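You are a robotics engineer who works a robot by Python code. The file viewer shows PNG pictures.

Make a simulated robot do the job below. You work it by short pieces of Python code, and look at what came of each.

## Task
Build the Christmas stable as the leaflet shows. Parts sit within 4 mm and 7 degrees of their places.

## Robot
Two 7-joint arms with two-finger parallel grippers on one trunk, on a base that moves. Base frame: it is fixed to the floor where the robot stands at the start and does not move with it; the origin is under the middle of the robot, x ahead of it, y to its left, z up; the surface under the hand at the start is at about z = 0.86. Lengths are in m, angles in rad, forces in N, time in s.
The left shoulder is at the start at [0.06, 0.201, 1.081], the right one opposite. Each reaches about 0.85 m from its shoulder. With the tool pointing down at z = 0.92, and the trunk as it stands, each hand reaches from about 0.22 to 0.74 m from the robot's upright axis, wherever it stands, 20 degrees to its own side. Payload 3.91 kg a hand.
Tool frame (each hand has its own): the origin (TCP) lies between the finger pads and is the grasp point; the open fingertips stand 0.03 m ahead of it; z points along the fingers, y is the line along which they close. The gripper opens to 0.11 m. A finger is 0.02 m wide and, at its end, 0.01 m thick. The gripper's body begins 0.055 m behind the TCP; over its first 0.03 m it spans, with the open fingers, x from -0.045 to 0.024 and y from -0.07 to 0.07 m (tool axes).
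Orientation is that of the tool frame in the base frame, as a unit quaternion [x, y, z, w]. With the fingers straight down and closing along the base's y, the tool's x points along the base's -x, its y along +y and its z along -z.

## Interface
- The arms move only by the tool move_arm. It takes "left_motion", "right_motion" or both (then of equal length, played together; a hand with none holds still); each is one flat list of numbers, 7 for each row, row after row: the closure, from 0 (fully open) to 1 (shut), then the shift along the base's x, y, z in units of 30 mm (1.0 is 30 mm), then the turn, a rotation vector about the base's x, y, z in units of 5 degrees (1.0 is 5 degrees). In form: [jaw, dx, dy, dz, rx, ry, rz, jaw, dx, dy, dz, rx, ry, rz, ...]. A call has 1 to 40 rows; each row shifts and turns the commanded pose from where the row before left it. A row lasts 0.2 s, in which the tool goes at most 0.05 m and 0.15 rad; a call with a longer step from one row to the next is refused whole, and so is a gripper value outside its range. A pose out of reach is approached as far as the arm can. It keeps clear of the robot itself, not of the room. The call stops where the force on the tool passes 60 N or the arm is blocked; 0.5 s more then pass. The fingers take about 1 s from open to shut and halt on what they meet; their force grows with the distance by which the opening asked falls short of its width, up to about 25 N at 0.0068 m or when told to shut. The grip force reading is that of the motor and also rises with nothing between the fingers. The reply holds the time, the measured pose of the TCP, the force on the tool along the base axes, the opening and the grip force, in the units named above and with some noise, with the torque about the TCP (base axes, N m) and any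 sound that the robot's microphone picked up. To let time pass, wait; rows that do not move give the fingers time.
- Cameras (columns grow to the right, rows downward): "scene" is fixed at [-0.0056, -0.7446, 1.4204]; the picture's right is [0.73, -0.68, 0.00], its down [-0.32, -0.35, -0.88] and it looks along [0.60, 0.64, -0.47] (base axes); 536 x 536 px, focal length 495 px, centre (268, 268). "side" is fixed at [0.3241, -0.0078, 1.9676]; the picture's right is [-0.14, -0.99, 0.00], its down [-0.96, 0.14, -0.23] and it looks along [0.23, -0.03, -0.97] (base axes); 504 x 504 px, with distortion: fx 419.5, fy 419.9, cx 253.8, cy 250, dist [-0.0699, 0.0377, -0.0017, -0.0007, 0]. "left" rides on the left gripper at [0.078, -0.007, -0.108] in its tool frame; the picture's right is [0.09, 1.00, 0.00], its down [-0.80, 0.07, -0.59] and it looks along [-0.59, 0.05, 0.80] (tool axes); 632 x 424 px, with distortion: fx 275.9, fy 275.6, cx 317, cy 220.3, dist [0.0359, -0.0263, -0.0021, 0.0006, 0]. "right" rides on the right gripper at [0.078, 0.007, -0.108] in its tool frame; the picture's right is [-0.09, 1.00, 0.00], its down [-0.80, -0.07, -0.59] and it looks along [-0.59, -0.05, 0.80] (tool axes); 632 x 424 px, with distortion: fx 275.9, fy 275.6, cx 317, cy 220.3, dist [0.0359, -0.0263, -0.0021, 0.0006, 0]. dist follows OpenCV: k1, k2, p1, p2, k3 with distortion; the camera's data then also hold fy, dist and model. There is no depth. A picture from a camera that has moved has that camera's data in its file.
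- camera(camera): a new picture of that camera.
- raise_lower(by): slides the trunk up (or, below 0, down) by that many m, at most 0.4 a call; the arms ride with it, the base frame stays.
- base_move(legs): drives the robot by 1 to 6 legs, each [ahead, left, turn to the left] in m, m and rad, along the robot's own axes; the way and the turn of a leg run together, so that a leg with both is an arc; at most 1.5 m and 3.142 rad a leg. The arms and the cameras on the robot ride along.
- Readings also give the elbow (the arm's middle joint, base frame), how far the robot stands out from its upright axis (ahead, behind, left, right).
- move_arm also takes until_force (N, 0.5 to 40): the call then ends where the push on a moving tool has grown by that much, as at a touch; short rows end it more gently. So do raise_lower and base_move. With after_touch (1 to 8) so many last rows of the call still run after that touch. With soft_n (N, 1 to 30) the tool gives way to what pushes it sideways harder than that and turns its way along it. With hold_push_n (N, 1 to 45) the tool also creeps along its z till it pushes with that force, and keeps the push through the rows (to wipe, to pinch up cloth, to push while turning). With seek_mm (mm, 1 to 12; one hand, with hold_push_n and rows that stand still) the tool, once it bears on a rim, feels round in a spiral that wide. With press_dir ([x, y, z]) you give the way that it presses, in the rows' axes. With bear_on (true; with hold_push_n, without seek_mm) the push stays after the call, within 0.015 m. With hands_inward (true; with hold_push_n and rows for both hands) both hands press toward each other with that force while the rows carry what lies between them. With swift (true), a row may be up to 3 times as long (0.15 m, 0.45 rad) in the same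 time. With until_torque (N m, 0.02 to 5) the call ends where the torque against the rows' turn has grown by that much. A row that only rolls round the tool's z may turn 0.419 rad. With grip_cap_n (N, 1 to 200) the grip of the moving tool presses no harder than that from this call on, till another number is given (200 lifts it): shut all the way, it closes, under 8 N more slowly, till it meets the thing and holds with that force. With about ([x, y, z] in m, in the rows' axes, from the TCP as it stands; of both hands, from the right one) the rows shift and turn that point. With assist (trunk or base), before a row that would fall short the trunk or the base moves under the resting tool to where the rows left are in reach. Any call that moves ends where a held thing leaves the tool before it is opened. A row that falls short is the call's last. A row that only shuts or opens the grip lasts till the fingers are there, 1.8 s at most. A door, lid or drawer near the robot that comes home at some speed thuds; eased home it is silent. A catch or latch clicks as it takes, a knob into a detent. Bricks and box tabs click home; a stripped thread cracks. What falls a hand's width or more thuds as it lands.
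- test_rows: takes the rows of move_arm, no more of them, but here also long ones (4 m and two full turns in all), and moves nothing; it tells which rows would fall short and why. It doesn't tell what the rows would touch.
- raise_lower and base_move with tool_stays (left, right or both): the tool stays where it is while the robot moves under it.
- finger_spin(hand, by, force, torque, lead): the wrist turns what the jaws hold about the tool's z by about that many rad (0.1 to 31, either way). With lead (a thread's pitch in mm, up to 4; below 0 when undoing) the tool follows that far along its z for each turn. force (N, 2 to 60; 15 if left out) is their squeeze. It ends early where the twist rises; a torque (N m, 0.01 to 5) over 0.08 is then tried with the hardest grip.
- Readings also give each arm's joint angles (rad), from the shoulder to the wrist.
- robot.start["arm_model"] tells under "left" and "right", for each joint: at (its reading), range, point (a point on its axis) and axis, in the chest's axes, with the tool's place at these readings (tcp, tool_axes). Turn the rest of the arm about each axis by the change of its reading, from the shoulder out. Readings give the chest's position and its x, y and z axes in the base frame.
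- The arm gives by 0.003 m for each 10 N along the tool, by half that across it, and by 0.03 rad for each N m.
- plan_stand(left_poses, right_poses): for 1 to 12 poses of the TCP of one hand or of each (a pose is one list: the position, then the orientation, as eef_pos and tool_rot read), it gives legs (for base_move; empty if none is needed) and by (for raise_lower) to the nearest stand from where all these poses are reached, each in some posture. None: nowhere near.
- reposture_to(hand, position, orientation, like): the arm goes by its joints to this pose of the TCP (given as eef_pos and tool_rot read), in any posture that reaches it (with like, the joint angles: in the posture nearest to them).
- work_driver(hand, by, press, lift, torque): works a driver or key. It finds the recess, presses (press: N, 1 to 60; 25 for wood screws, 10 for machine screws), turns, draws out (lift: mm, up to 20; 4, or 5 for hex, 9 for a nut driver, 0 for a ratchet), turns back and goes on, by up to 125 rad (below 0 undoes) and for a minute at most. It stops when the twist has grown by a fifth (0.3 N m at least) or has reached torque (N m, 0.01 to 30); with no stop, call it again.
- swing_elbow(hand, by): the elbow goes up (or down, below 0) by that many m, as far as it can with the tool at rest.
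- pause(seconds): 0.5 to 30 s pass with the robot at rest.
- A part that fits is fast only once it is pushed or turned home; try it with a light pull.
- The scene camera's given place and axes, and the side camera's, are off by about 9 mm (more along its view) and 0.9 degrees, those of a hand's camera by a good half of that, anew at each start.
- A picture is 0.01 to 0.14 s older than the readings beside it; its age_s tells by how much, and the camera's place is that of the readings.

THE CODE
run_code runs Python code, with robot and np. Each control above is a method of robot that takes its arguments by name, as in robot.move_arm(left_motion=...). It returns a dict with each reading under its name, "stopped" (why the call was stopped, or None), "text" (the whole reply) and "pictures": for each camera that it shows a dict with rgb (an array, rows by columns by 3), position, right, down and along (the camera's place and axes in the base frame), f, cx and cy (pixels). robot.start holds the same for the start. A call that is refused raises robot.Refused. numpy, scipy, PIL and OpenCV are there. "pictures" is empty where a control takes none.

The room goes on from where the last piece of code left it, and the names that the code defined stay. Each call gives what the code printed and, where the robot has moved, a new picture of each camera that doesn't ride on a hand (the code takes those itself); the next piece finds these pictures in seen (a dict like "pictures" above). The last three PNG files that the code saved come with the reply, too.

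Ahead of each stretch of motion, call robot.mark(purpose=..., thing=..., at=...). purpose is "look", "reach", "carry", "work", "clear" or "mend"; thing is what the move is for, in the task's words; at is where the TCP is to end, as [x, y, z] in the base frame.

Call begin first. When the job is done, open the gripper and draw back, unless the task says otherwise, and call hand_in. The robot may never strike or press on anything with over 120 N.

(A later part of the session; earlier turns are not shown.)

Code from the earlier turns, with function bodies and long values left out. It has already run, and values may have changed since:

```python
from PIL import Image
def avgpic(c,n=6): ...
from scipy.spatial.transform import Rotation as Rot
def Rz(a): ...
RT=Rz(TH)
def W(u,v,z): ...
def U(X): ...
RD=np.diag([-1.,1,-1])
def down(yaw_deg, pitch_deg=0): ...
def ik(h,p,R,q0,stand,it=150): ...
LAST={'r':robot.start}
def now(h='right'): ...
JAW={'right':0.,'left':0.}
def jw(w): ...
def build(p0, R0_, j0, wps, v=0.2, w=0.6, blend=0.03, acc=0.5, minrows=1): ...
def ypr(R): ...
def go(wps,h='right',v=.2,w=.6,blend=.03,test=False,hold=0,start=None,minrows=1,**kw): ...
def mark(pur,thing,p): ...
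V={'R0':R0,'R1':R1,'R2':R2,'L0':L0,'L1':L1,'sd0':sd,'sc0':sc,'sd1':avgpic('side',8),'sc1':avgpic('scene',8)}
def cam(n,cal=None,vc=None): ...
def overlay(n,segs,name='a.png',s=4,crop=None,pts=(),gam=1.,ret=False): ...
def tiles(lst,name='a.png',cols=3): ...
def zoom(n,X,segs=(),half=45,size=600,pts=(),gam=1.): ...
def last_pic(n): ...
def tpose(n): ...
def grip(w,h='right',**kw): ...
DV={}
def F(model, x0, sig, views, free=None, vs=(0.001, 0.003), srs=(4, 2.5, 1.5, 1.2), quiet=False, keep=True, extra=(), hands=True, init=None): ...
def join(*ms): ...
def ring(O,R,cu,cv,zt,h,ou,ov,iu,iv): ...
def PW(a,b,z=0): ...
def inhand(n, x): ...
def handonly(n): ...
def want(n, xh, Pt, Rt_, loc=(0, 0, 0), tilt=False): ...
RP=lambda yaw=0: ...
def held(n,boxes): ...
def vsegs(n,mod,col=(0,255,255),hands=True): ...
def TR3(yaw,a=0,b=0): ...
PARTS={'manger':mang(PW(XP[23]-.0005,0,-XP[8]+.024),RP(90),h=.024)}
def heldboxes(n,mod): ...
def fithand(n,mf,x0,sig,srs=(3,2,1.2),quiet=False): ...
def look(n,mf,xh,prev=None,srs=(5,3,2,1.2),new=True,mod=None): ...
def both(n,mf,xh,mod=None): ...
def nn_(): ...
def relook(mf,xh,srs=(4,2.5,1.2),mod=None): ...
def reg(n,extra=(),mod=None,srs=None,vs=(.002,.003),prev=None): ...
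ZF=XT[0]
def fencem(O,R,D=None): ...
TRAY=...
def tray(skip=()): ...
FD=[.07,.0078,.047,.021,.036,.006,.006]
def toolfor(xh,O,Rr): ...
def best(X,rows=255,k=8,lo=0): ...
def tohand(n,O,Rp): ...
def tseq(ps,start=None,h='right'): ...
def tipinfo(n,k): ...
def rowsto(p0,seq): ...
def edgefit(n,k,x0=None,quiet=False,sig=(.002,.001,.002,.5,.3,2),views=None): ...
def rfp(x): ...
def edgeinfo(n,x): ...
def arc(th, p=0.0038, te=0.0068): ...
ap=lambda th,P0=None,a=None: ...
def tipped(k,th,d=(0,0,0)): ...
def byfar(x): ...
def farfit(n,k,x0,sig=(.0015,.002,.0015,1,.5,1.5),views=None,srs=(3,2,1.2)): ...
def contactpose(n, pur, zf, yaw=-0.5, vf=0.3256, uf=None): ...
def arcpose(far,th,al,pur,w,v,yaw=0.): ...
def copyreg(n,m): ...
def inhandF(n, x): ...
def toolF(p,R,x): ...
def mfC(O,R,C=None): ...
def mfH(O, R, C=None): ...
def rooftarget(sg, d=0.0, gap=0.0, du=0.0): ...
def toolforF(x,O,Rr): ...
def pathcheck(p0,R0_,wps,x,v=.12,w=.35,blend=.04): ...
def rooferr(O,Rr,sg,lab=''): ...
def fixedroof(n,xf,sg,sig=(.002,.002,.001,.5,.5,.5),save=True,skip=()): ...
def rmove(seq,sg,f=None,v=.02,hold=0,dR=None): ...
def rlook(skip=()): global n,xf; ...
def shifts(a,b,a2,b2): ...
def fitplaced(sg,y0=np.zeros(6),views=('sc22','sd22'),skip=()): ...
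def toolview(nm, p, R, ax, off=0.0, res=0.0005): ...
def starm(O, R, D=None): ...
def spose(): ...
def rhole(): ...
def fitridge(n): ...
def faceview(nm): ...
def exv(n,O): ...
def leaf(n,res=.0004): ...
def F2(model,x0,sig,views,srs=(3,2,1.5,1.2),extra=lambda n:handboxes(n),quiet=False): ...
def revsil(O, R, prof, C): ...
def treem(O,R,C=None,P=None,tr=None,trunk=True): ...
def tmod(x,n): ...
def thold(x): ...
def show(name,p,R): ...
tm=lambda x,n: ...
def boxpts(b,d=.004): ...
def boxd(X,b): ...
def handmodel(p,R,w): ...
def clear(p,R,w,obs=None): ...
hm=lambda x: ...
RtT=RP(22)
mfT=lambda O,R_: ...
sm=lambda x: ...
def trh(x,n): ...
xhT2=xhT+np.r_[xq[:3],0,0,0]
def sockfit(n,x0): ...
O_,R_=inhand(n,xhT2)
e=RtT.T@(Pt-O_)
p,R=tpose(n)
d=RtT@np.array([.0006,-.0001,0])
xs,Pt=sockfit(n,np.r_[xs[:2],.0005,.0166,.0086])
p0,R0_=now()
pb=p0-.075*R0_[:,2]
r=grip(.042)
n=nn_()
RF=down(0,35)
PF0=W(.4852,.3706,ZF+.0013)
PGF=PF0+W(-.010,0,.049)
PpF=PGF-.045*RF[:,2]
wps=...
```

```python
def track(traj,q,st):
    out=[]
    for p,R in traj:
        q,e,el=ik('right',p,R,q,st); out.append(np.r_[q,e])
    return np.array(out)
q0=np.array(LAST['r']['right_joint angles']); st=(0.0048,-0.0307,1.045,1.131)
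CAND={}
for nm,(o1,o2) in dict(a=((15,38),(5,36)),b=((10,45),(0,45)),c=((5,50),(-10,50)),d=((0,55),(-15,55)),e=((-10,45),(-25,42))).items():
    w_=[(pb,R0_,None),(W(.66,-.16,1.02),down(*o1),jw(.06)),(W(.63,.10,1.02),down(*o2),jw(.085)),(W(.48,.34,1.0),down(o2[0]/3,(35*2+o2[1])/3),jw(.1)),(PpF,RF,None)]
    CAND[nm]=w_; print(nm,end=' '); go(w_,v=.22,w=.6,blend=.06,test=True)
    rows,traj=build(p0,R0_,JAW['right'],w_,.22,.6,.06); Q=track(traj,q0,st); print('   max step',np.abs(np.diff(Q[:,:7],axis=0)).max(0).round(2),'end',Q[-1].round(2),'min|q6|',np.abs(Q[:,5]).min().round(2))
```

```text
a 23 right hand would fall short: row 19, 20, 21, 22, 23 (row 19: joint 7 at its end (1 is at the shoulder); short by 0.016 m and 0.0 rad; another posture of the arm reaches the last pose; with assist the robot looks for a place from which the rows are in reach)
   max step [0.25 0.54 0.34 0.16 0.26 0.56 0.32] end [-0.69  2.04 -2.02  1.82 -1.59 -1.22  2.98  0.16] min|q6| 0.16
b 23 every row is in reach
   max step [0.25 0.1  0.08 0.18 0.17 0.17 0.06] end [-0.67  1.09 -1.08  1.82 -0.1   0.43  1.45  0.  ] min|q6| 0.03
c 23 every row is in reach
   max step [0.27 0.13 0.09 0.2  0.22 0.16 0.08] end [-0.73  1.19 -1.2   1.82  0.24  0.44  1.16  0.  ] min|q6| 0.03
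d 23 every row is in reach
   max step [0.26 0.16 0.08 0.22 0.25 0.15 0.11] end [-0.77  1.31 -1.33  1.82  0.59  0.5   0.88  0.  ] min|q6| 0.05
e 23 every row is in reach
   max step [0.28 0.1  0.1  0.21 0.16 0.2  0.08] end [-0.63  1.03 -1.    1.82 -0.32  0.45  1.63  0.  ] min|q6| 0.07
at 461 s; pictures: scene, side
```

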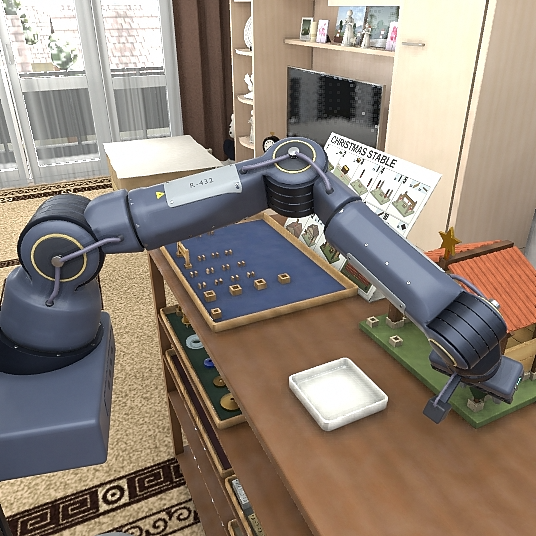

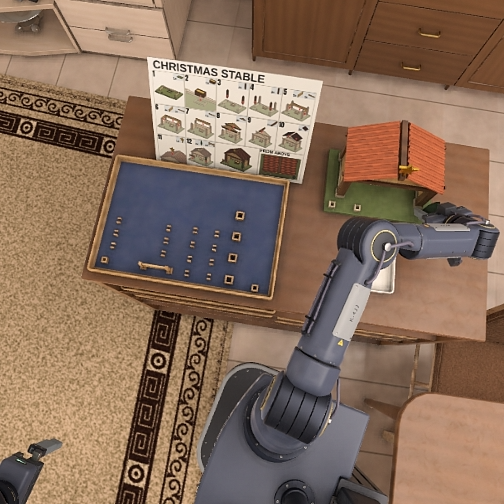

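```python
PARTS['tree']=treem(PW(-.0887,-.1254,-.0135),RP(0))
pb=p0-.085*R0_[:,2]; w_=[(W(.655,-.17,1.02),down(8,47),jw(.06)),(W(.63,.10,1.02),down(-5,47),jw(.085)),(W(.48,.34,1.0),down(-2,39),jw(.1)),(PpF,RF,None)]
rows,traj=build(pb,R0_,JAW['right'],w_,.22,.6,.06)
for k in(0,1,2,3,4,6): clear(*traj[k],.11*(1-rows[k,0]))
t_=tseq([(pb,R0_)]+traj); print(t_)
if t_.startswith('every'):
    mark('clear','tree',pb); r=go([(pb,R0_,None)],v=.12)
    mark('reach','fence',PGF); go(w_,v=.22,w=.6,blend=.06,test=True)
```

```text
f-1:tree 17 k-1:tree 38 f1:tree 25 k1:tree 45 body:tree 85 cyl:tree 125 cam:tree 165 wr:star 184 | low 0.966
f-1:tree 14 k-1:tree 34 f1:tree 43 k1:tree 59 body:tree 86 cyl:tree 126 cam:tree 163 wr:star 177 | low 0.9696
f-1:tree 30 k-1:tree 43 f1:gF 67 k1:roofR 82 body:roofR 90 cyl:star 127 cam:tree 165 wr:star 174 | low 0.9753
f-1:gF 59 k-1:roofR 70 f1:gF 73 k1:ridge 89 body:ridge 93 cyl:star 127 cam:tree 181 wr:star 177 | low 0.9815
f-1:gF 67 k-1:roofR 83 f1:roofL 76 k1:roofL 90 body:ridge 97 cyl:star 132 cam:tree 207 wr:star 184 | low 0.987
f-1:roofL 74 k-1:roofL 90 f1:roofL 75 k1:roofL 97 body:ridge 109 cyl:star 151 cam:roofL 219 wr:star 201 | low 0.9911
every row is in reach
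t 463.1 uvz [ 0.6912 -0.3497  0.9957] ypr [22.4 37.6  0.1] F [ 0.4 -0.4 -0.5] T [ 0.01 -0.03  0.01] w 0.0415 g 0.1 q [ 1.66  0.86 -1.08  1.28 -1.42 -1.47  1.2 ]  
21 every row is in reach
at 463 s; pictures: scene, side
```

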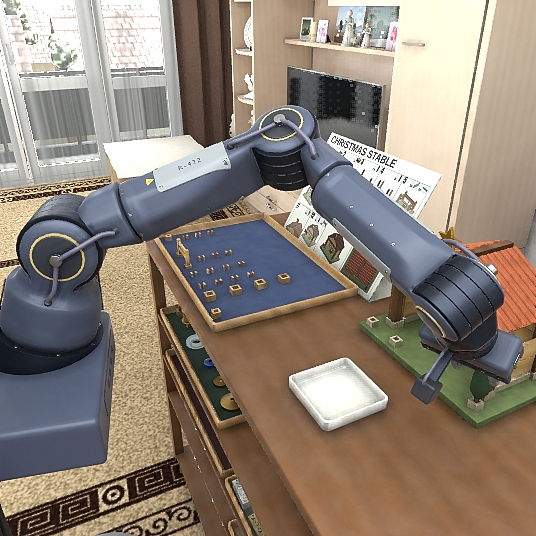

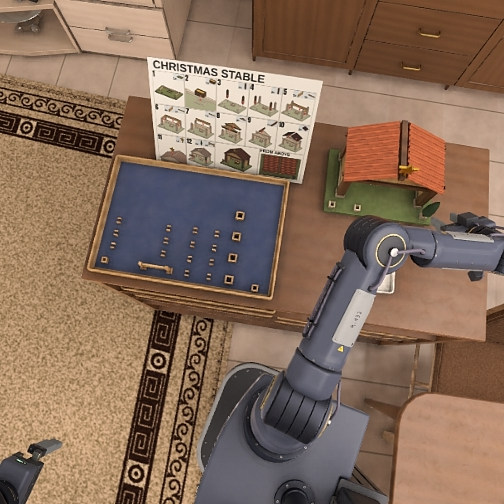

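```python
n=nn_(); last_pic(n); NT=n
p1,R1=now(); w2=[(p1+W(-.022,.03,.008),down(19,40),None)]+w_
go(w2,v=.22,w=.6,blend=.06,test=True)
r=go(w2,v=.22,w=.6,blend=.06,hold=2)
n=nn_(); last_pic(n); reg(n,mod=tray())
overlay(n,vsegs(n,tray()),s=3,gam=.7); print(U(tpose(n)[0]),ypr(tpose(n)[1]))
```

```text
21 every row is in reach
t 468.0 uvz [0.4473 0.3706 0.9515] ypr [-0.  35.2 -0.1] F [ 0.7 -0.3 -0.5] T [-0.02 -0.01  0.02] w 0.0998 g 0.1 q [-0.69  1.14 -1.12  1.83  0.01  0.42  1.36]  
 reg R159 score [0.46, 0.44, 0.36, 0.36] [-2.5 -0.6 -1.2] [-0.18 -0.44  0.04]
[0.4449 0.37   0.9503] [ 0.1522 35.6085 -0.3433]
at 468 s; pictures: scene, side, a.png
```

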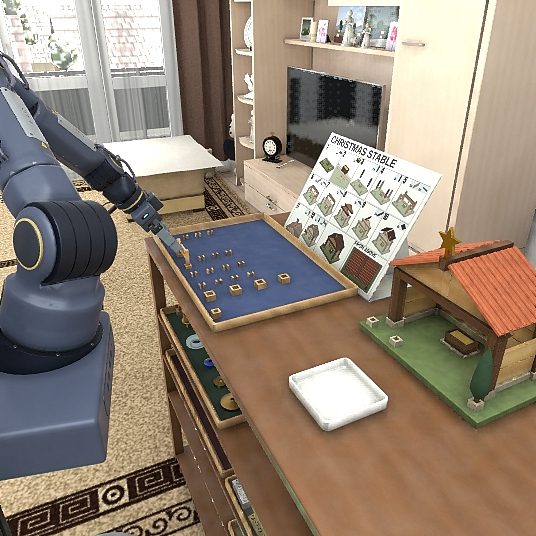

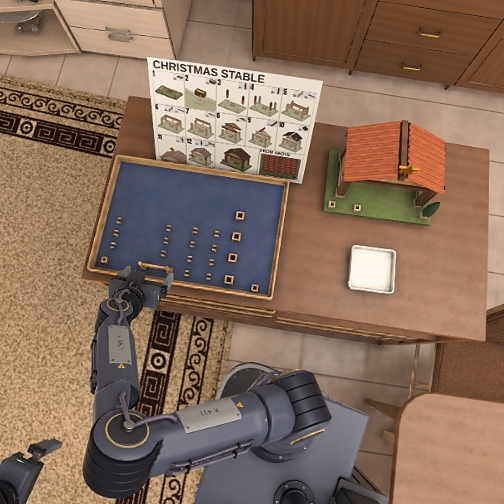

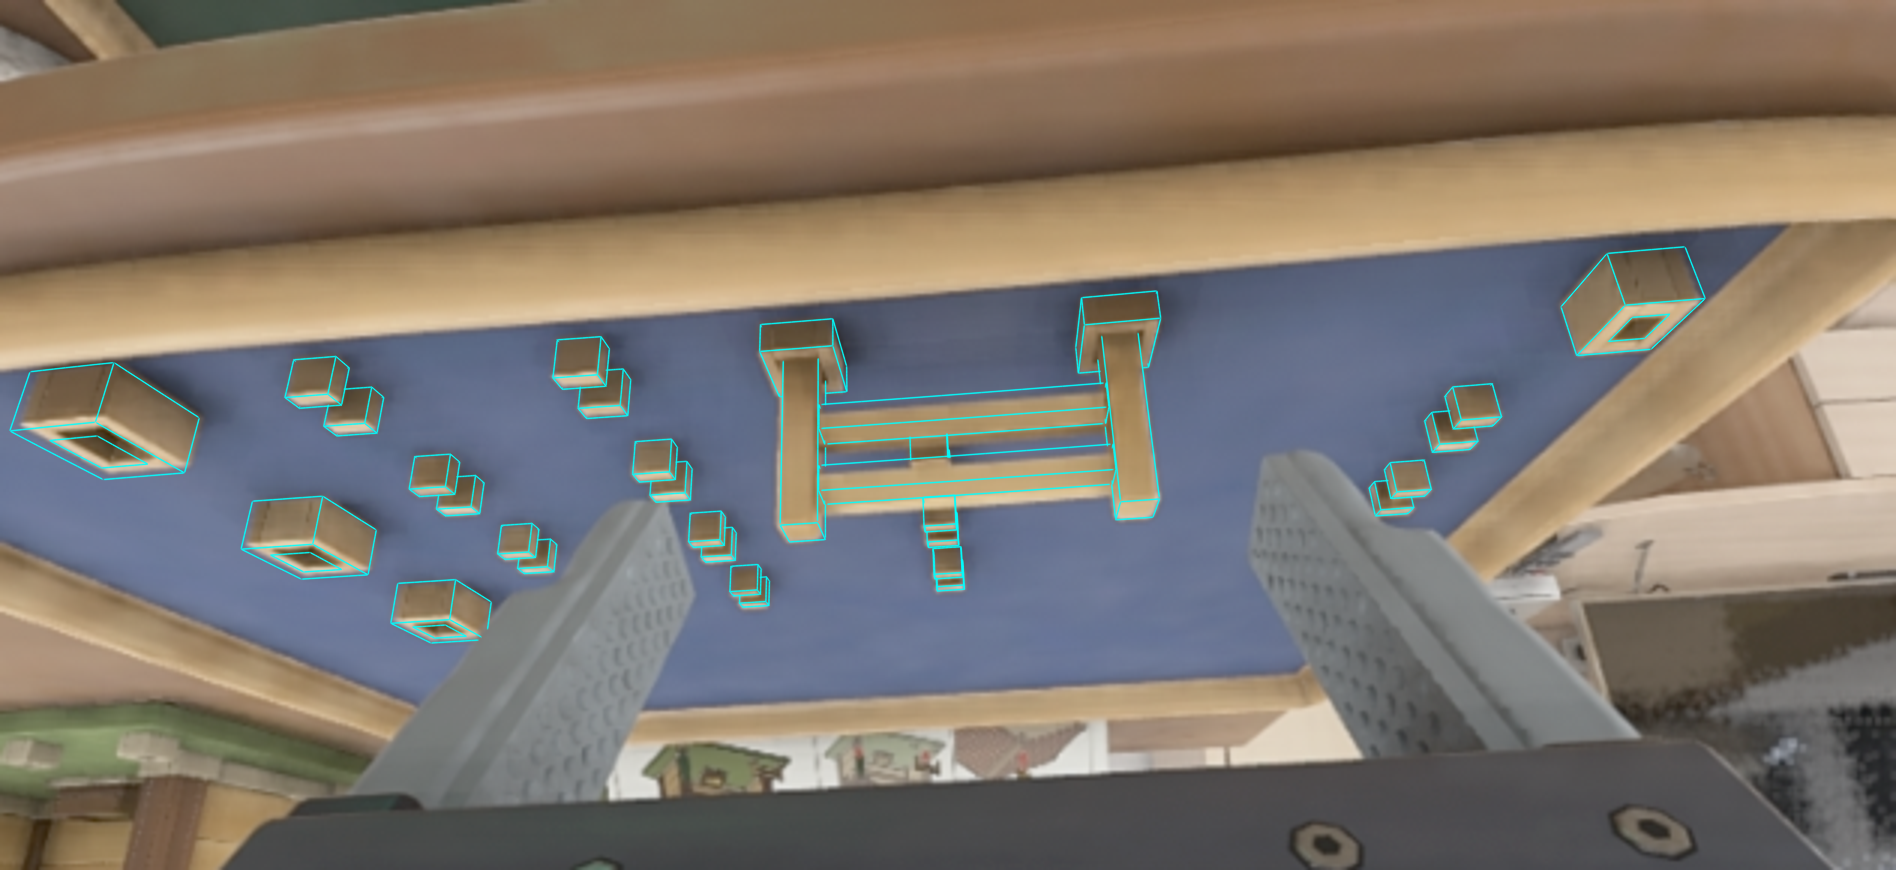

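```python
print(best(W(.4852,.3706,.89),k=10))
def fmod(x):
    O=W(x[0],x[1],ZF+.0013); R=TR3(90+x[2],x[3],x[4]); D=[x[5],x[6],x[7],x[8],x[9],x[10],x[11]]
    Oh=W(x[12],x[13],ZF+.0013); Rh=TR3(x[14])
    return join(fencem(O,R,D),*[ring(Oh,Rh,0,s*x[5]/2,x[15],x[15],x[16],x[16],x[17],x[17]) for s in(-1,1)])
vw=[n]+[b[1] for b in best(W(.4852,.3706,.89),k=10) if b[1]!=n and b[1] in DV][:6]; print(vw)
x0=np.array([.4852,.3706,-.3,0,0,.07,.0078,.0457,.023,.038,.006,.005,.4852,.3706,0,.007,.0167,.009]); sg=[.001,.001,.7,.3,1,.0005,.0005,.001,.002,.002,.001,.001,.001,.001,.5,.001,.0005,.0005]
xf=F(fmod,x0,sg,vw,free=[],srs=(3,2,1.5,1.2))
L=[zoom(m,W(.4852,.3706,.89),vsegs(m,fmod(xf)),half=(85,55),size=950,gam=.7) for m in vw[:4]]
tiles(L,cols=2)
```

```text
[(0.142, 'R53', -120, 62), (0.187, 'R159', 179, 33), (0.187, 'R52', -123, 70), (0.194, 'R40', -80, 40), (0.225, 'R39', -79, 51), (0.238, 'R99', 36, 48), (0.264, 'R91', -74, 51), (0.323, 'R27', -111, 50), (0.398, 'R149', -91, 10), (0.399, 'R148', -91, 10)]
['R159', 'R53', 'R52', 'R40', 'R39', 'R99', 'R91']
fit [ 0.4853  0.3705 -0.373  -0.0464 -0.2301  0.0703  0.0077  0.046   0.0222  0.0373  0.008   0.004   0.4851  0.3705 -0.4842  0.0061  0.0159  0.0099] 
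 +- [0.     0.     0.022  0.0453 0.0434 0.     0.     0.     0.     0.     0.     0.     0.     0.     0.0397 0.     0.     0.0001]
 n 2060 med 0.26 inl 0.74
at 468 s; pictures: a.png
```

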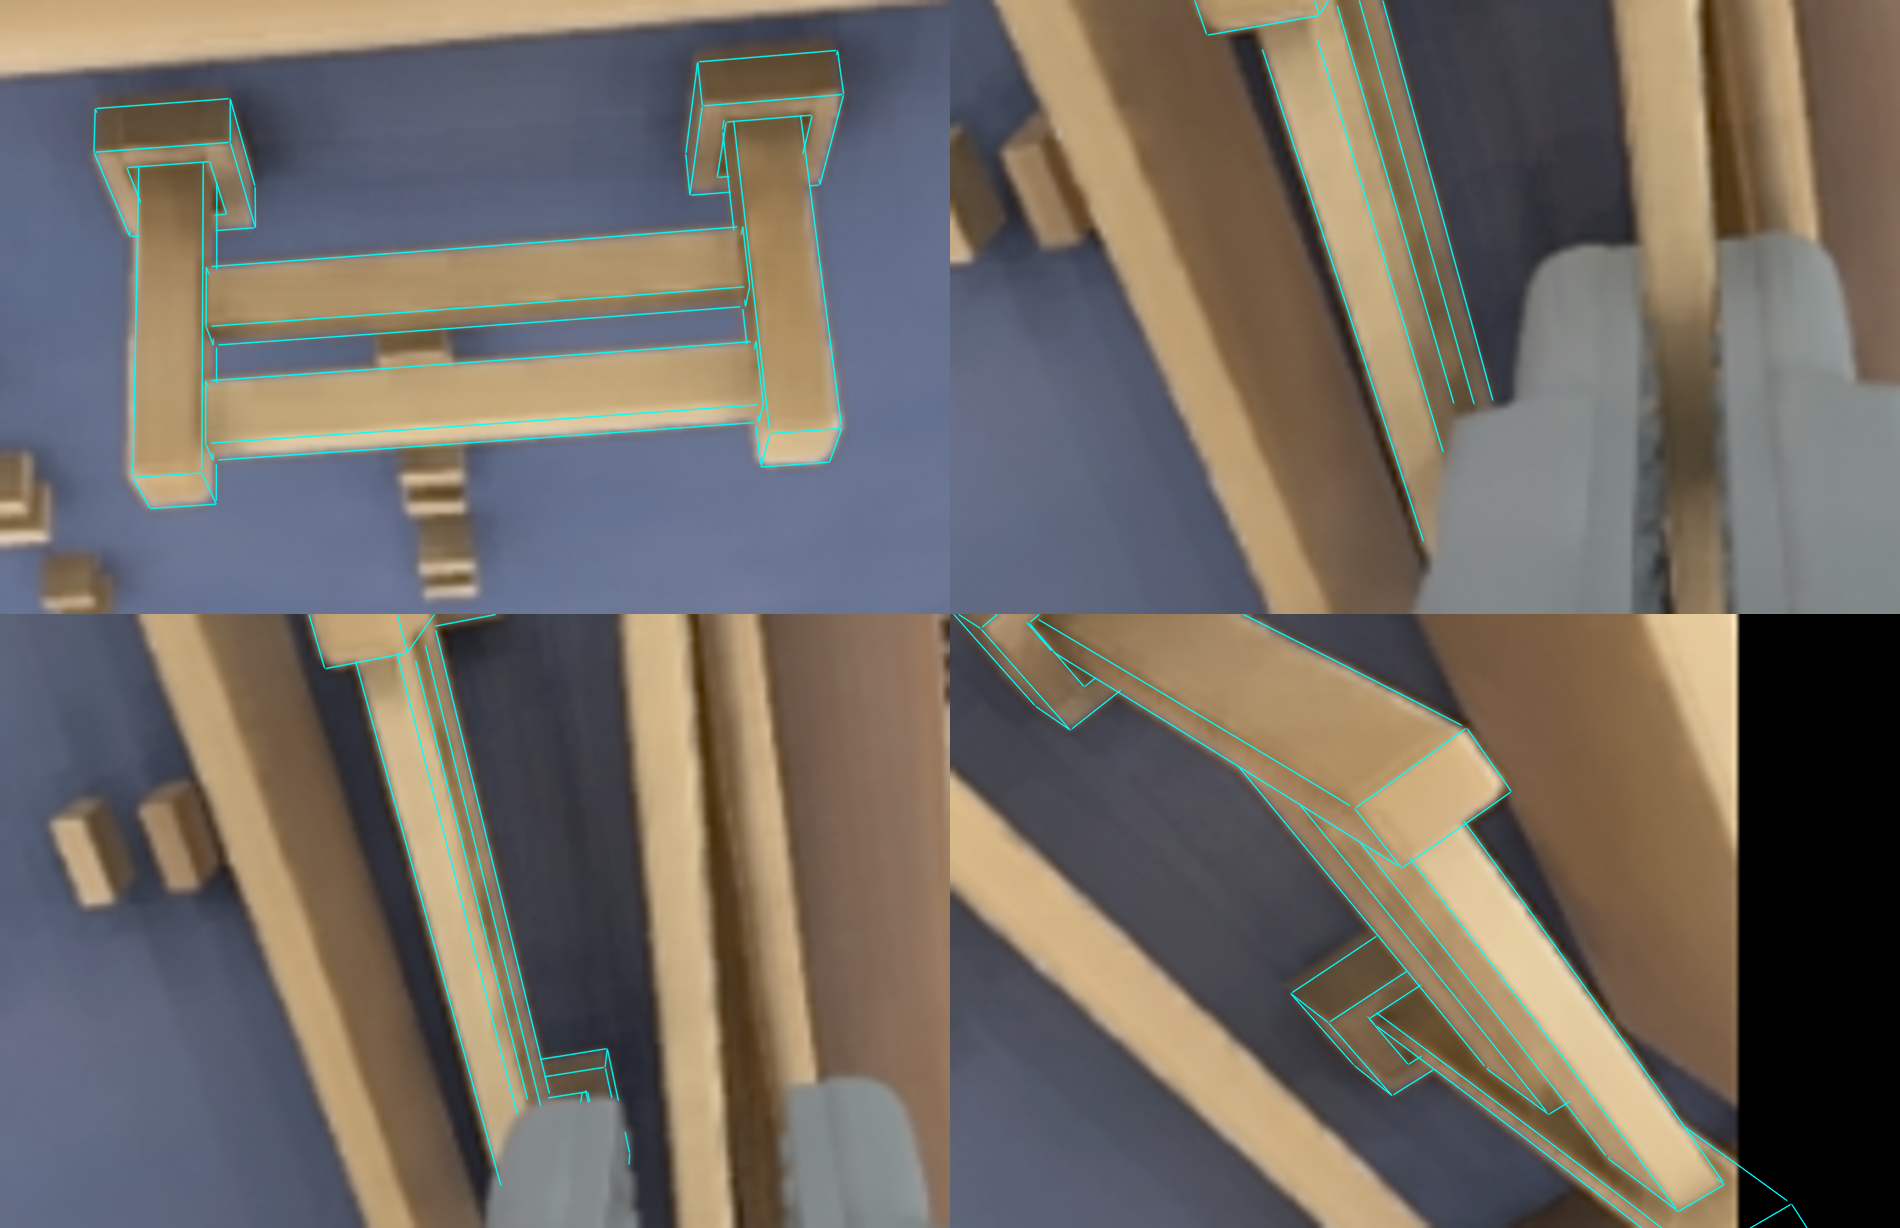

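```python
FD=[.0701,.0077,.046,.0222,.0373,.008,.004]; xf[5]=.0701; TRAY['fence']=fmod(xf)
PF0=W(xf[0],xf[1],ZF+.0013); RF=down(-.37,35); PGF=PF0+W(-.010,0,.049); mark('reach','fence',PGF)
p0,R0_=tpose(n)
r=go([(PGF-.02*RF[:,2],RF,None),(PGF,RF,jw(.092))],v=.07,start=(p0,R0_),hold=2,blend=.01)
n=nn_(); last_pic(n); reg(n,mod=tray())
overlay(n,vsegs(n,tray()),s=3,gam=.7)
p,R=tpose(n); print(U(p),ypr(R)); mfF=lambda O,R_:fencem(O,R_@Rz(np.pi/2))
xhF=tohand(n,PF0,TR3(xf[2])); print(xhF); xhF=fithand(n,mfF,xhF,[.001,.001,.001,.3,.5,.3])
O_,R_=inhand(n,xhF); print('mid in tool',(R.T@(O_+R_@[0,0,.033]-p)*1e3).round(1))
```

```text
t 470.4 uvz [0.4782 0.3702 0.9159] ypr [-0.2 34.4  0.1] F [-0.1  0.7  0.2] T [-0.01  0.01 -0.01] w 0.0914 g 0.0 q [-0.55  1.18 -1.07  1.78  0.02  0.34  1.34]  
 reg R160 score [0.55, 0.55, 0.55, 0.55] [-1.9  0.4 -0.8] [-0.22 -0.35  0.03]
[0.4763 0.3706 0.915 ] [-0.0494 34.7109 -0.1704]
[ 0.0211  0.      0.0462 -0.0672 34.7112  0.262 ]
fit [ 0.021  -0.      0.0461 -0.0028 34.2429  0.2769] 
 +- [0.0001 0.     0.0001 0.1304 0.2151 0.1516]
 n 419 med 0.36 inl 0.68
mid in tool [ 2.4 -0.1 18.8]
at 470 s; pictures: scene, side, a.png
```

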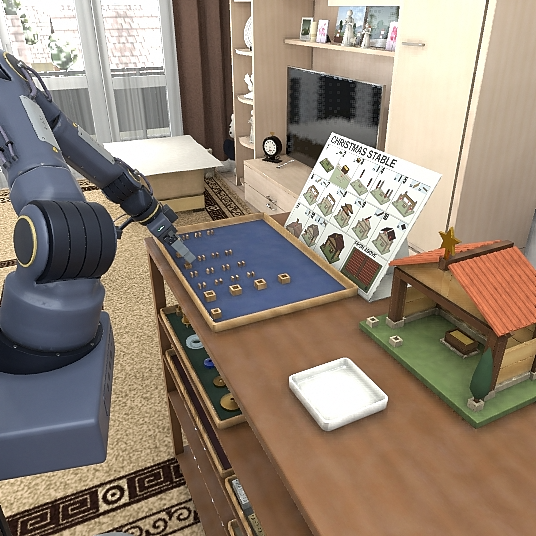

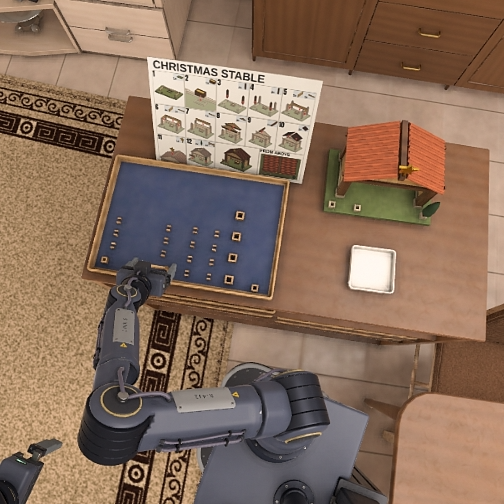

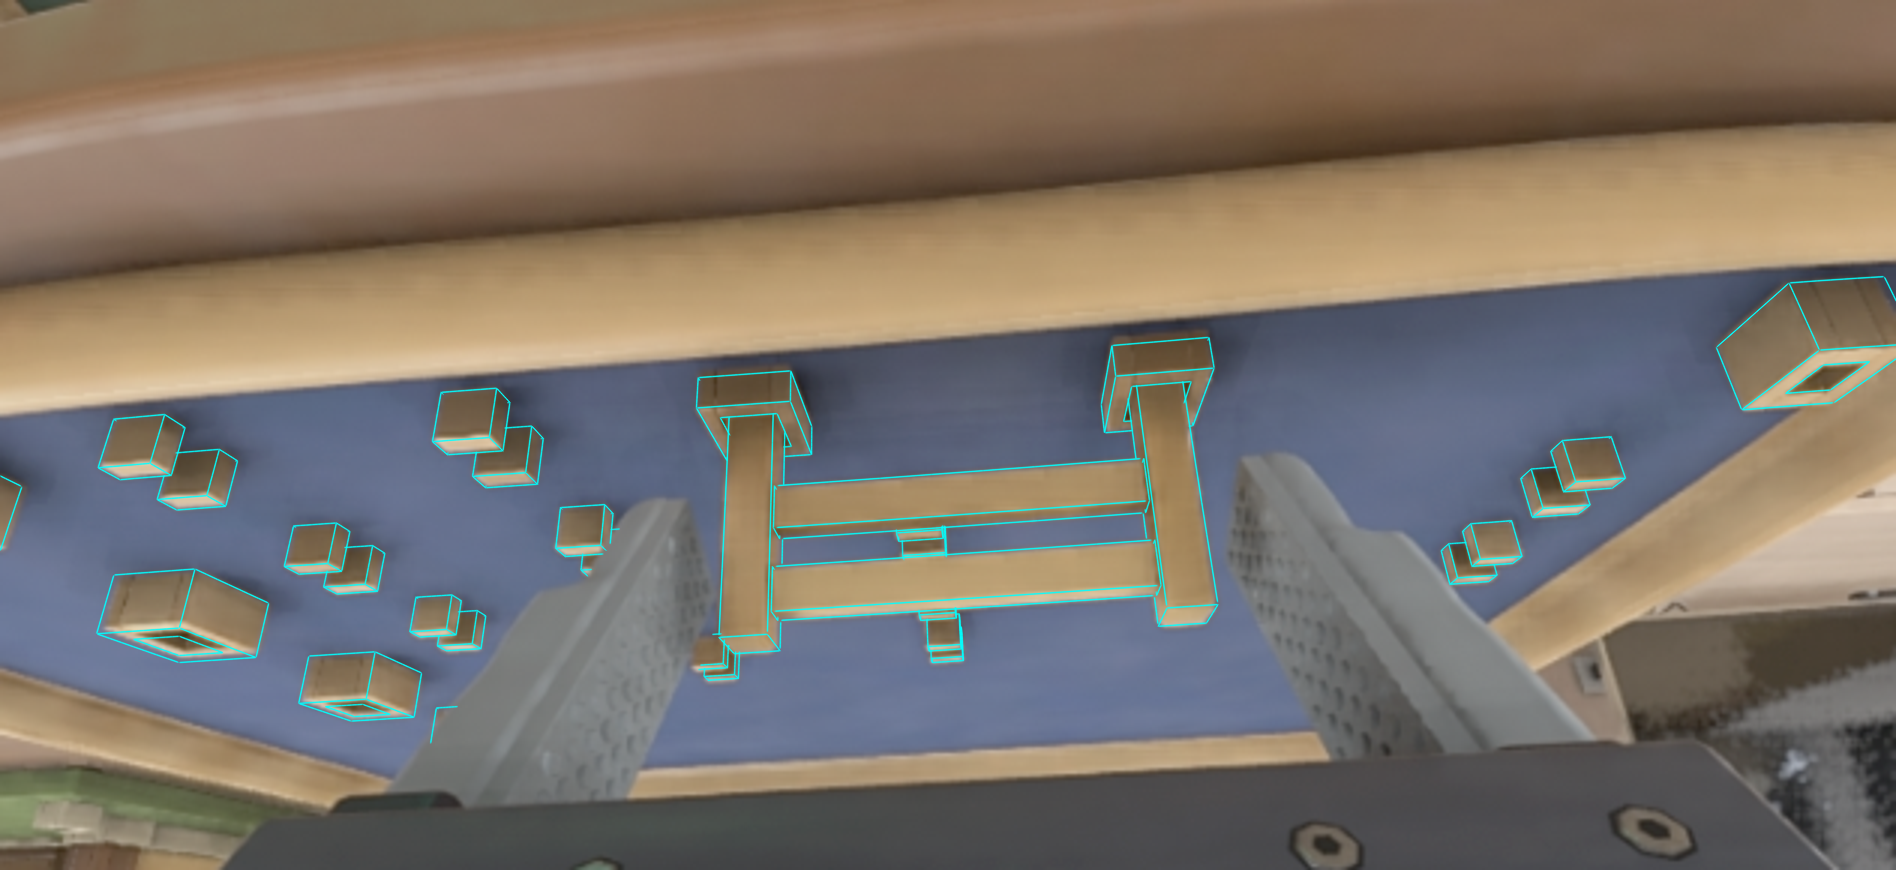

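```python
r=grip(.068)
n=nn_(); last_pic(n); held(n,heldboxes(n,mfF(*inhand(n,xhF)))); TRAYF=TRAY.pop('fence'); 
TRAY['fholder']=join(*[ring(W(xf[12],xf[13],ZF+.0013),TR3(xf[14]),0,s*.03505,xf[15],xf[15],xf[16],xf[16],xf[17],xf[17]) for s in(-1,1)])
reg(n,mod=tray()); xhF=fithand(n,mfF,xhF,[.001,.001,.001,.5,.5,.5]); O_,R_=inhand(n,xhF); print(U(O_),np.degrees(Rot.from_matrix(RT.T@R_).as_rotvec()))
overlay(n,both(n,mfF,xhF,tray()),s=3,gam=.7)
PtF=PW(-.0929,.0946,-.0126); RtF=RP(0); ptF,RhF=toolfor(xhF,PtF,RtF); print(U(ptF),ypr(RhF))
for h in(0,.03): clear(ptF+[0,0,h],RhF,.092)
p0,R0_=now(); wF=[(p0+W(.025,-.02,.075),down(-2,39),None),(W(.61,.12,1.0),down(-5,47),None),(ptF+W(-.06,.02,.055),down(0,38),None),(ptF+W(-.010,0,.03),RhF,None)]
print(tseq([(p0+[0,0,.022],R0_)]+build(p0+[0,0,.022],R0_,JAW['right'],wF,.2,.6,.05)[1]+[(ptF,RhF)]))
Q=track(build(p0,R0_,JAW['right'],wF,.2,.6,.05)[1],np.array(LAST['r']['right_joint angles']),st); print(Q.round(2))
```

```text
t 471.5 uvz [0.4784 0.3703 0.9155] ypr [-0.2 34.4  0.2] F [0.7 1.3 2.3] T [-0.02 -0.04  0.01] w 0.0772 g 23.5 q [-0.55  1.18 -1.07  1.78  0.02  0.33  1.34]  
 reg R161 score [0.55, 0.55, 0.55, 0.44] [-1.7  0.4 -0.6] [-0.24 -0.02 -0.01]
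fit [ 0.0206 -0.0001  0.0461 -0.1839 34.3495  0.0597] 
 +- [0.0001 0.     0.0001 0.172  0.2349 0.1962]
 n 377 med 0.35 inl 0.66
[0.4858 0.3705 0.8652] [ 0.0869 -0.0394 -0.1595]
[ 0.724  -0.1085  0.9277] [ 1.0227 34.3493 -0.2306]
f-1:plate 7 k-1:plate 31 f1:plate 7 k1:plate 31 body:roofL 22 cyl:roofL 50 cam:plate 140 wr:roofL 91 | low 0.8963
f-1:gF 35 k-1:gF 35 f1:FL 24 k1:FL 34 body:roofL 21 cyl:roofL 51 cam:roofL 140 wr:star 91 | low 0.9263
every row is in reach
[[-0.57  1.15 -1.08  1.78  0.01  0.35  1.33  0.  ]
 [-0.6   1.12 -1.13  1.8  -0.    0.38  1.32  0.  ]
 [-0.64  1.08 -1.2   1.83 -0.03  0.4   1.31  0.  ]
 [-0.66  1.04 -1.26  1.89 -0.06  0.36  1.28  0.  ]
 [-0.64  1.01 -1.3   1.98 -0.09  0.26  1.26  0.  ]
 [-0.62  0.98 -1.35  2.06 -0.11  0.16  1.23  0.  ]
 [-0.57  0.95 -1.39  2.14 -0.14  0.05  1.2   0.  ]
 [-0.51  0.92 -1.43  2.19 -0.18 -0.06  1.17  0.  ]
 [-0.43  0.88 -1.46  2.24 -0.22 -0.17  1.13  0.  ]
 [-0.33  0.82 -1.48  2.27 -0.27 -0.28  1.08  0.  ]
 [-0.2   0.71 -1.47  2.28 -0.38 -0.35  1.02  0.  ]
 [-0.05  0.59 -1.44  2.27 -0.51 -0.4   0.97  0.  ]
 [ 0.13  0.48 -1.37  2.24 -0.66 -0.42  0.94  0.  ]
 [ 0.36  0.4  -1.25  2.19 -0.84 -0.43  0.97  0.  ]
 [ 0.6   0.38 -1.11  2.12 -1.06 -0.47  1.08  0.  ]
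 [ 0.77  0.44 -1.01  1.99 -1.25 -0.49  1.26  0.  ]
 [ 0.85  0.5  -0.97  1.9  -1.35 -0.52  1.38  0.  ]
 [ 0.86  0.52 -0.96  1.87 -1.38 -0.52  1.42  0.  ]]
at 472 s; pictures: scene, side, a.png
```

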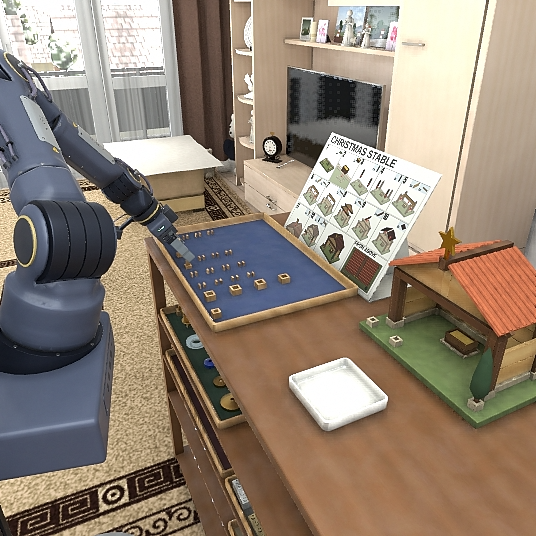

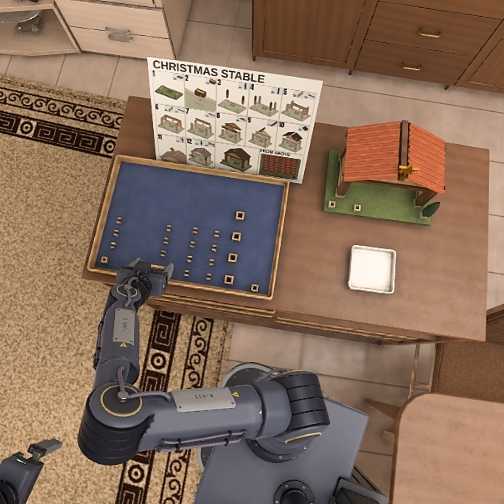

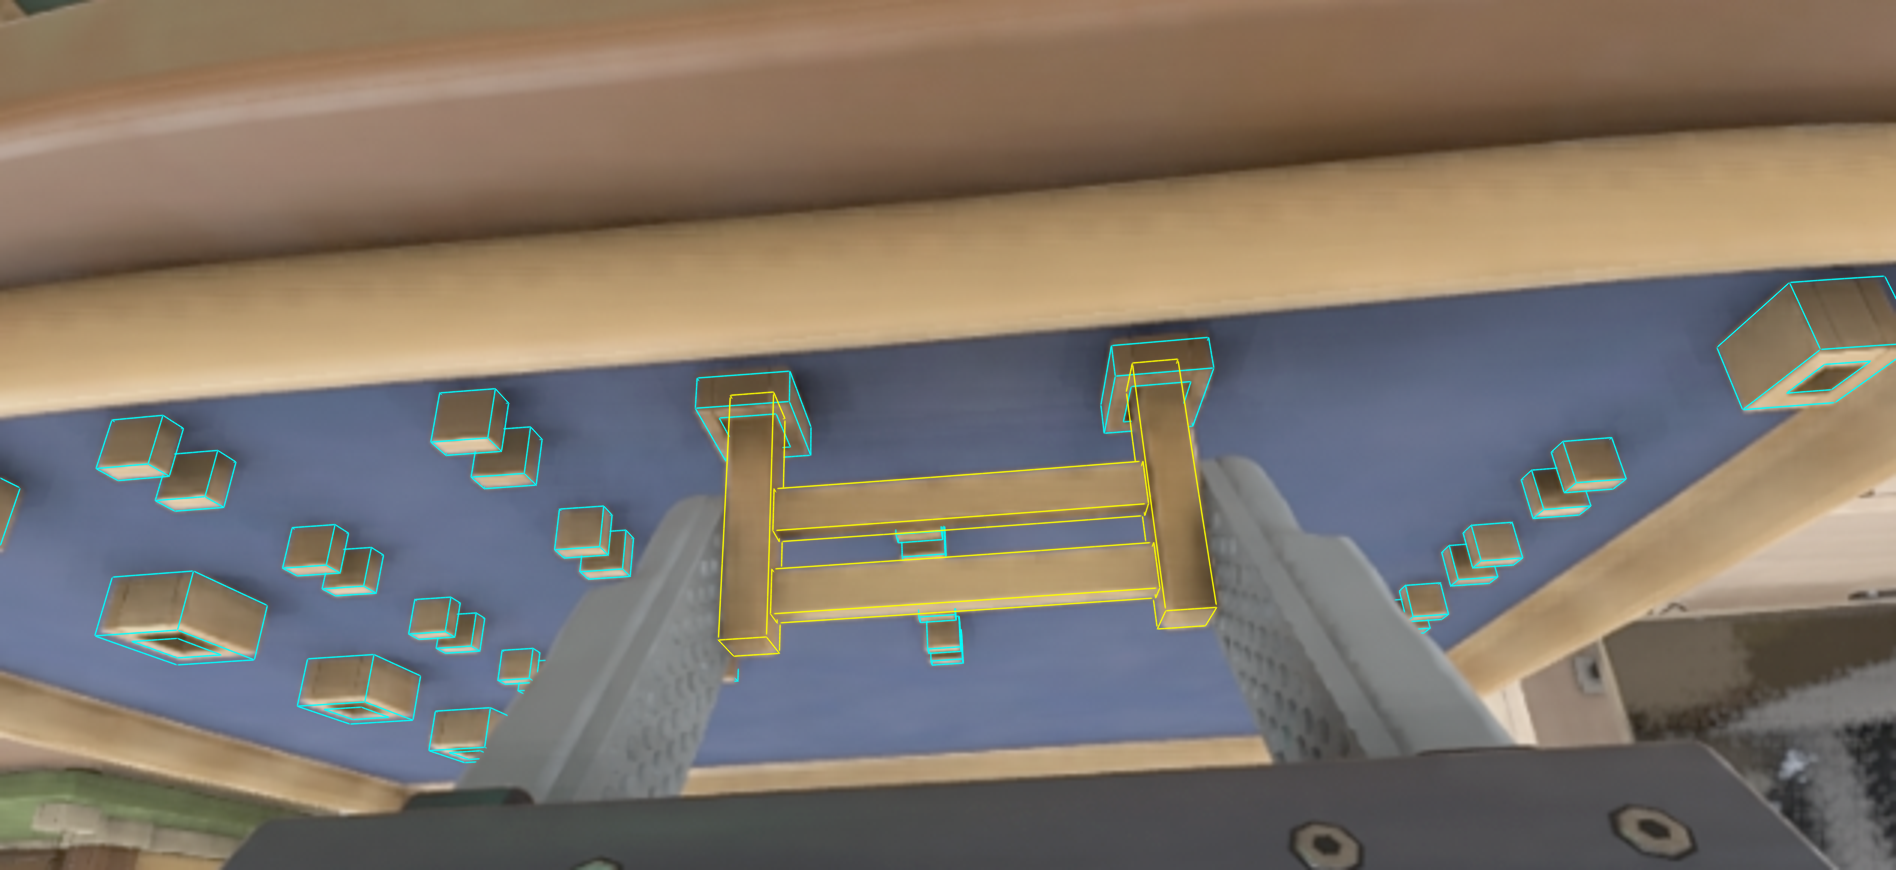

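```python
mark('carry','fence',ptF)
r=go([(p0+[0,0,.022],R0_,None)],v=.05,until_force=7)
if not r['stopped']:
    go(wF,v=.2,w=.6,blend=.05,test=True)
    r=go(wF,v=.2,w=.6,blend=.05,hold=2)
n=nn_(); look(n,mfF,xhF); xhF2=fithand(n,mfF,xhF,[.001,.001,.001,.5,.5,.5]); want(n,xhF2,PtF,RtF)
overlay(n,both(n,mfF,xhF2),s=3,gam=.7)
```

```text
t 473.0 uvz [0.4784 0.37   0.9366] ypr [-0.2 34.3  0.1] F [ 0.4 -0.4  0.4] T [0.   0.03 0.02] w 0.0772 g 23.4 q [-0.58  1.13 -1.09  1.79  0.01  0.37  1.32]  
18 every row is in reach
t 477.8 uvz [ 0.7154 -0.107   0.9578] ypr [ 0.9 34.  -0.4] F [-0.8 -0.4 -0.2] T [-0.01 -0.    0.01] w 0.0772 g 23.6 q [ 0.83  0.56 -1.02  1.86 -1.36 -0.56  1.43]  
 reg R162 score [0.43, 0.43, 0.41, 0.31] [-1.2 -1.9  0.7] [ 0.03  0.3  -0.01]
fit [ 0.021   0.0002  0.0452 -0.1745 33.8306 -0.1057] 
 +- [0.0001 0.     0.0001 0.145  0.2242 0.1706]
 n 399 med 0.34 inl 0.7
part off by [-11.1  -0.1  31.3] rot [-0.15  0.08 -0.1 ]
at 478 s; pictures: scene, side, a.png
```

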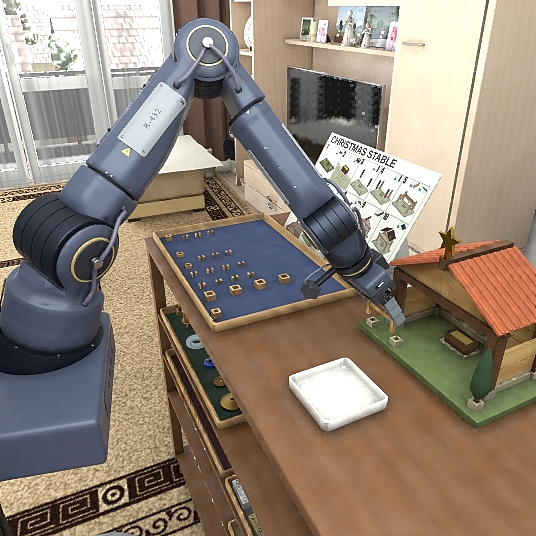

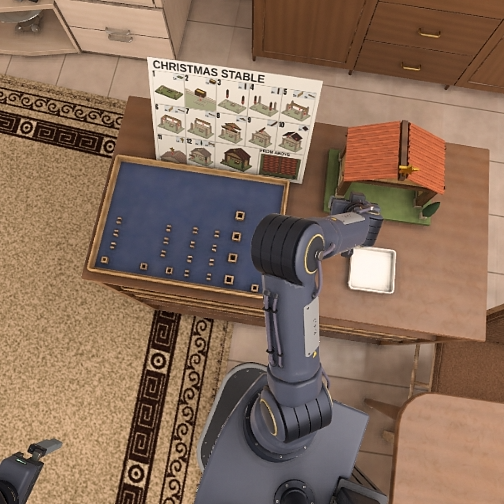

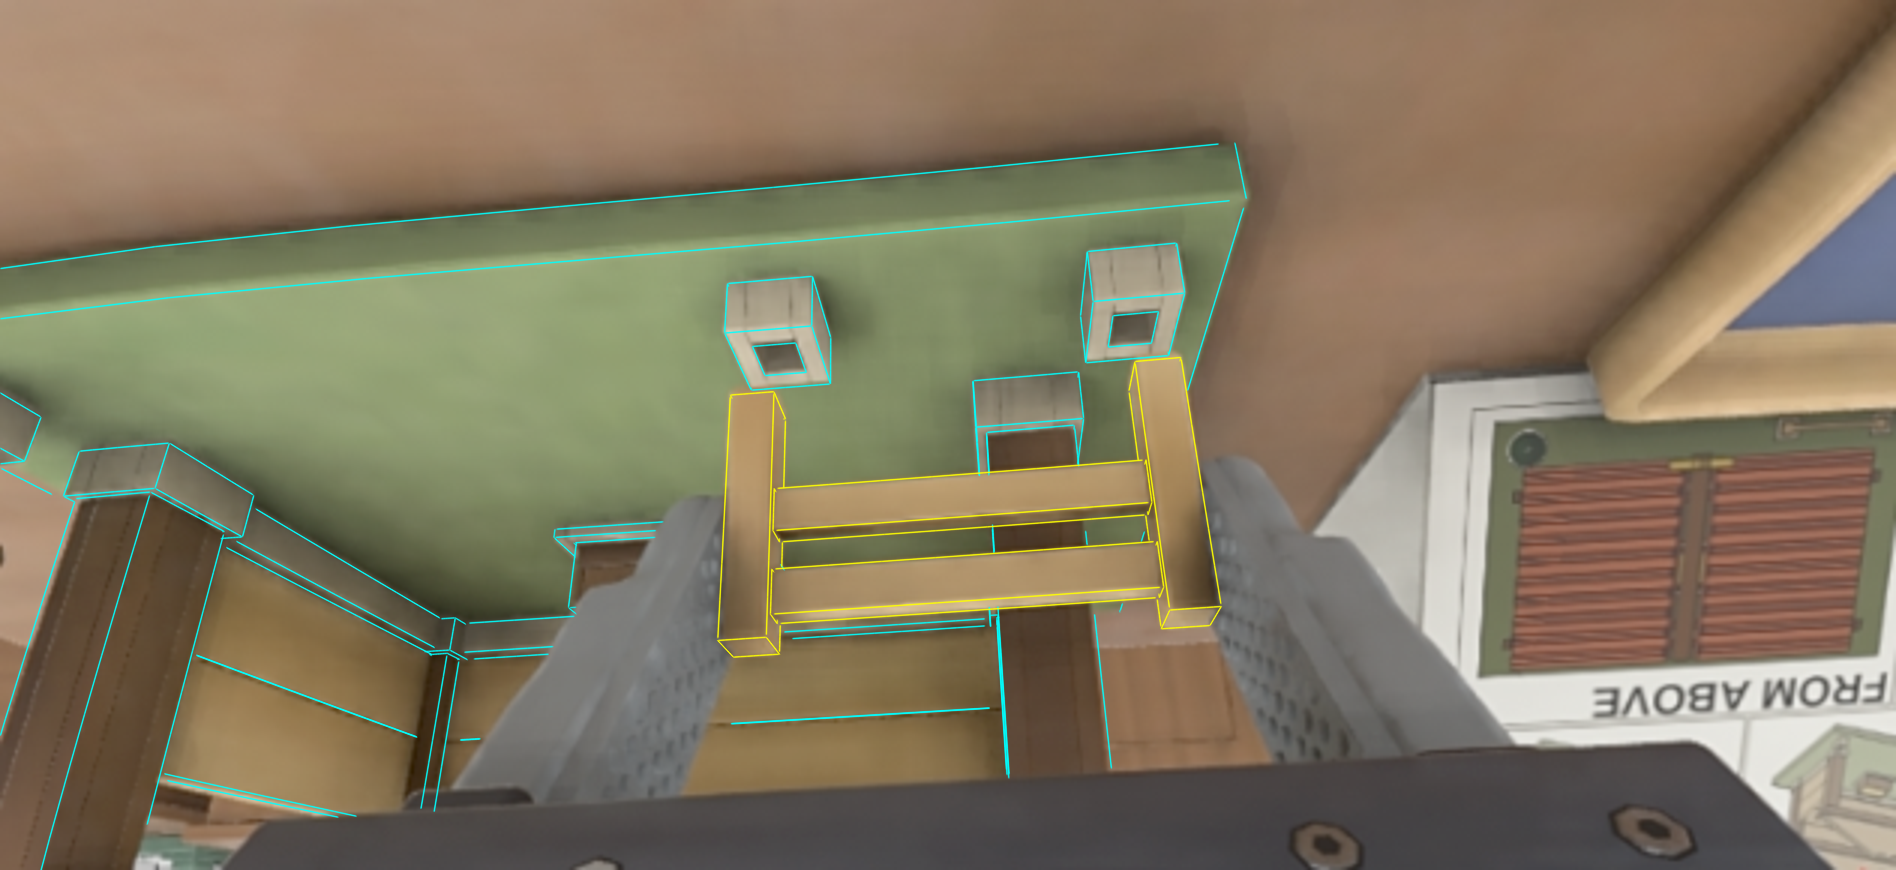

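```python
def toponly(m):
    A,B,occ=m; zt=A[:,2].max(); k=(np.maximum(A[:,2],B[:,2])>zt-.002); return A[k],B[k],occ
def fs(x,sp=.0700):
    O=PW(x[0],x[1],x[2]); R=RP(x[3]); return join(*[toponly(ring(O,R,0,s*sp/2,0,.012,x[4],x[4],x[5],x[5])) for s in(-1,1)])
def fence_check(n,xh,sc=True):
    O_,R_=inhand(n,xh); occ=mfF(O_,R_)[2]
    x=F(fs,[-.0929,.0946,-.0005,0,.0166,.0086],[.001,.001,.001,.3,.0003,.0003],[n],free=[],extra=occ,srs=(2,1.5,1.2),quiet=True); print('sockets',x.round(4))
    out=[]
    for s in(-1,1): out.append(RtF.T@(O_+R_@[0,s*.035,0]-PW(x[0],x[1],x[2])-RP(x[3])@[0,s*.035,0]))
    print('feet - rims (ahead,left,up) right',(out[0]*1e3).round(2),'left',(out[1]*1e3).round(2))
    L=[zoom(n,PW(x[0],x[1]+s*.035,.004),sg,half=28,size=470,gam=.8) for sg in([],vsegs(n,join(fs(x),(np.zeros((0,3)),np.zeros((0,3)),occ)))+vsegs(n,mfF(O_,R_),(255,255,0),hands=False)) for s in(-1,1)]
    if sc:
        V['sc27']=avgpic('scene',12); copyreg('sc27','scS')
        y=F(fs,x,[.002,.002,1e-5,.2,1e-4,1e-4],['sc27'],free=[],extra=occ,srs=(2,1.5,1.2),quiet=True)
        z=F(lambda d:mfF(O_+RtF@np.r_[d,0],R_),[0,0],[.002,.002],['sc27'],free=[],extra=handonly(n),srs=(2,1.5,1.2),quiet=True)
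        ds=np.r_[y[:2]-x[:2]]; e=RtF.T@cam('sc27')['right']; dv=RtF.T@(PW(x[0],x[1],0)-cam('sc27')['position']); e=np.array([dv[1],-dv[0]])/np.hypot(dv[0],dv[1])
        print('scene: socket shift',(ds*1e3).round(2),'fence shift',(z*1e3).round(2),'lateral diff',round(float((z-ds)@e*1e3),2),'axis',e.round(2))
        L+=[zoom('sc27',PW(x[0],x[1],.012),sg,half=(24,16),size=940,gam=.8) for sg in([],vsegs('sc27',fs(y))+vsegs('sc27',mfF(O_+RtF@np.r_[z,0],R_),(255,255,0)))]
        Image.fromarray(np.vstack([np.hstack(L[:4]),np.hstack(L[4:])])).save('a.png')
    else: tiles(L,cols=4)
    return x,out
x_,o_=fence_check(n,xhF2)
print(best(PtF+[0,0,.012],k=8))
```

```text
sockets [-0.093   0.0947 -0.0014 -0.1718  0.0167  0.0087]
feet - rims (ahead,left,up) right [-10.98  -0.16  20.19] left [-11.08  -0.16  20.01]
scene: socket shift [-0.78 -1.02] fence shift [-1.15 -0.34] lateral diff -0.73 axis [ 0.75 -0.67]
[(0.176, 'R162', 179, 41), (0.199, 'R31', -57, 70), (0.21, 'R30', -59, 72), (0.215, 'R29', -57, 72), (0.233, 'R28', -59, 75), (0.266, 'R8', -58, 45), (0.269, 'R7', -108, 70), (0.281, 'R32', -55, 76)]
at 478 s; pictures: a.png
```

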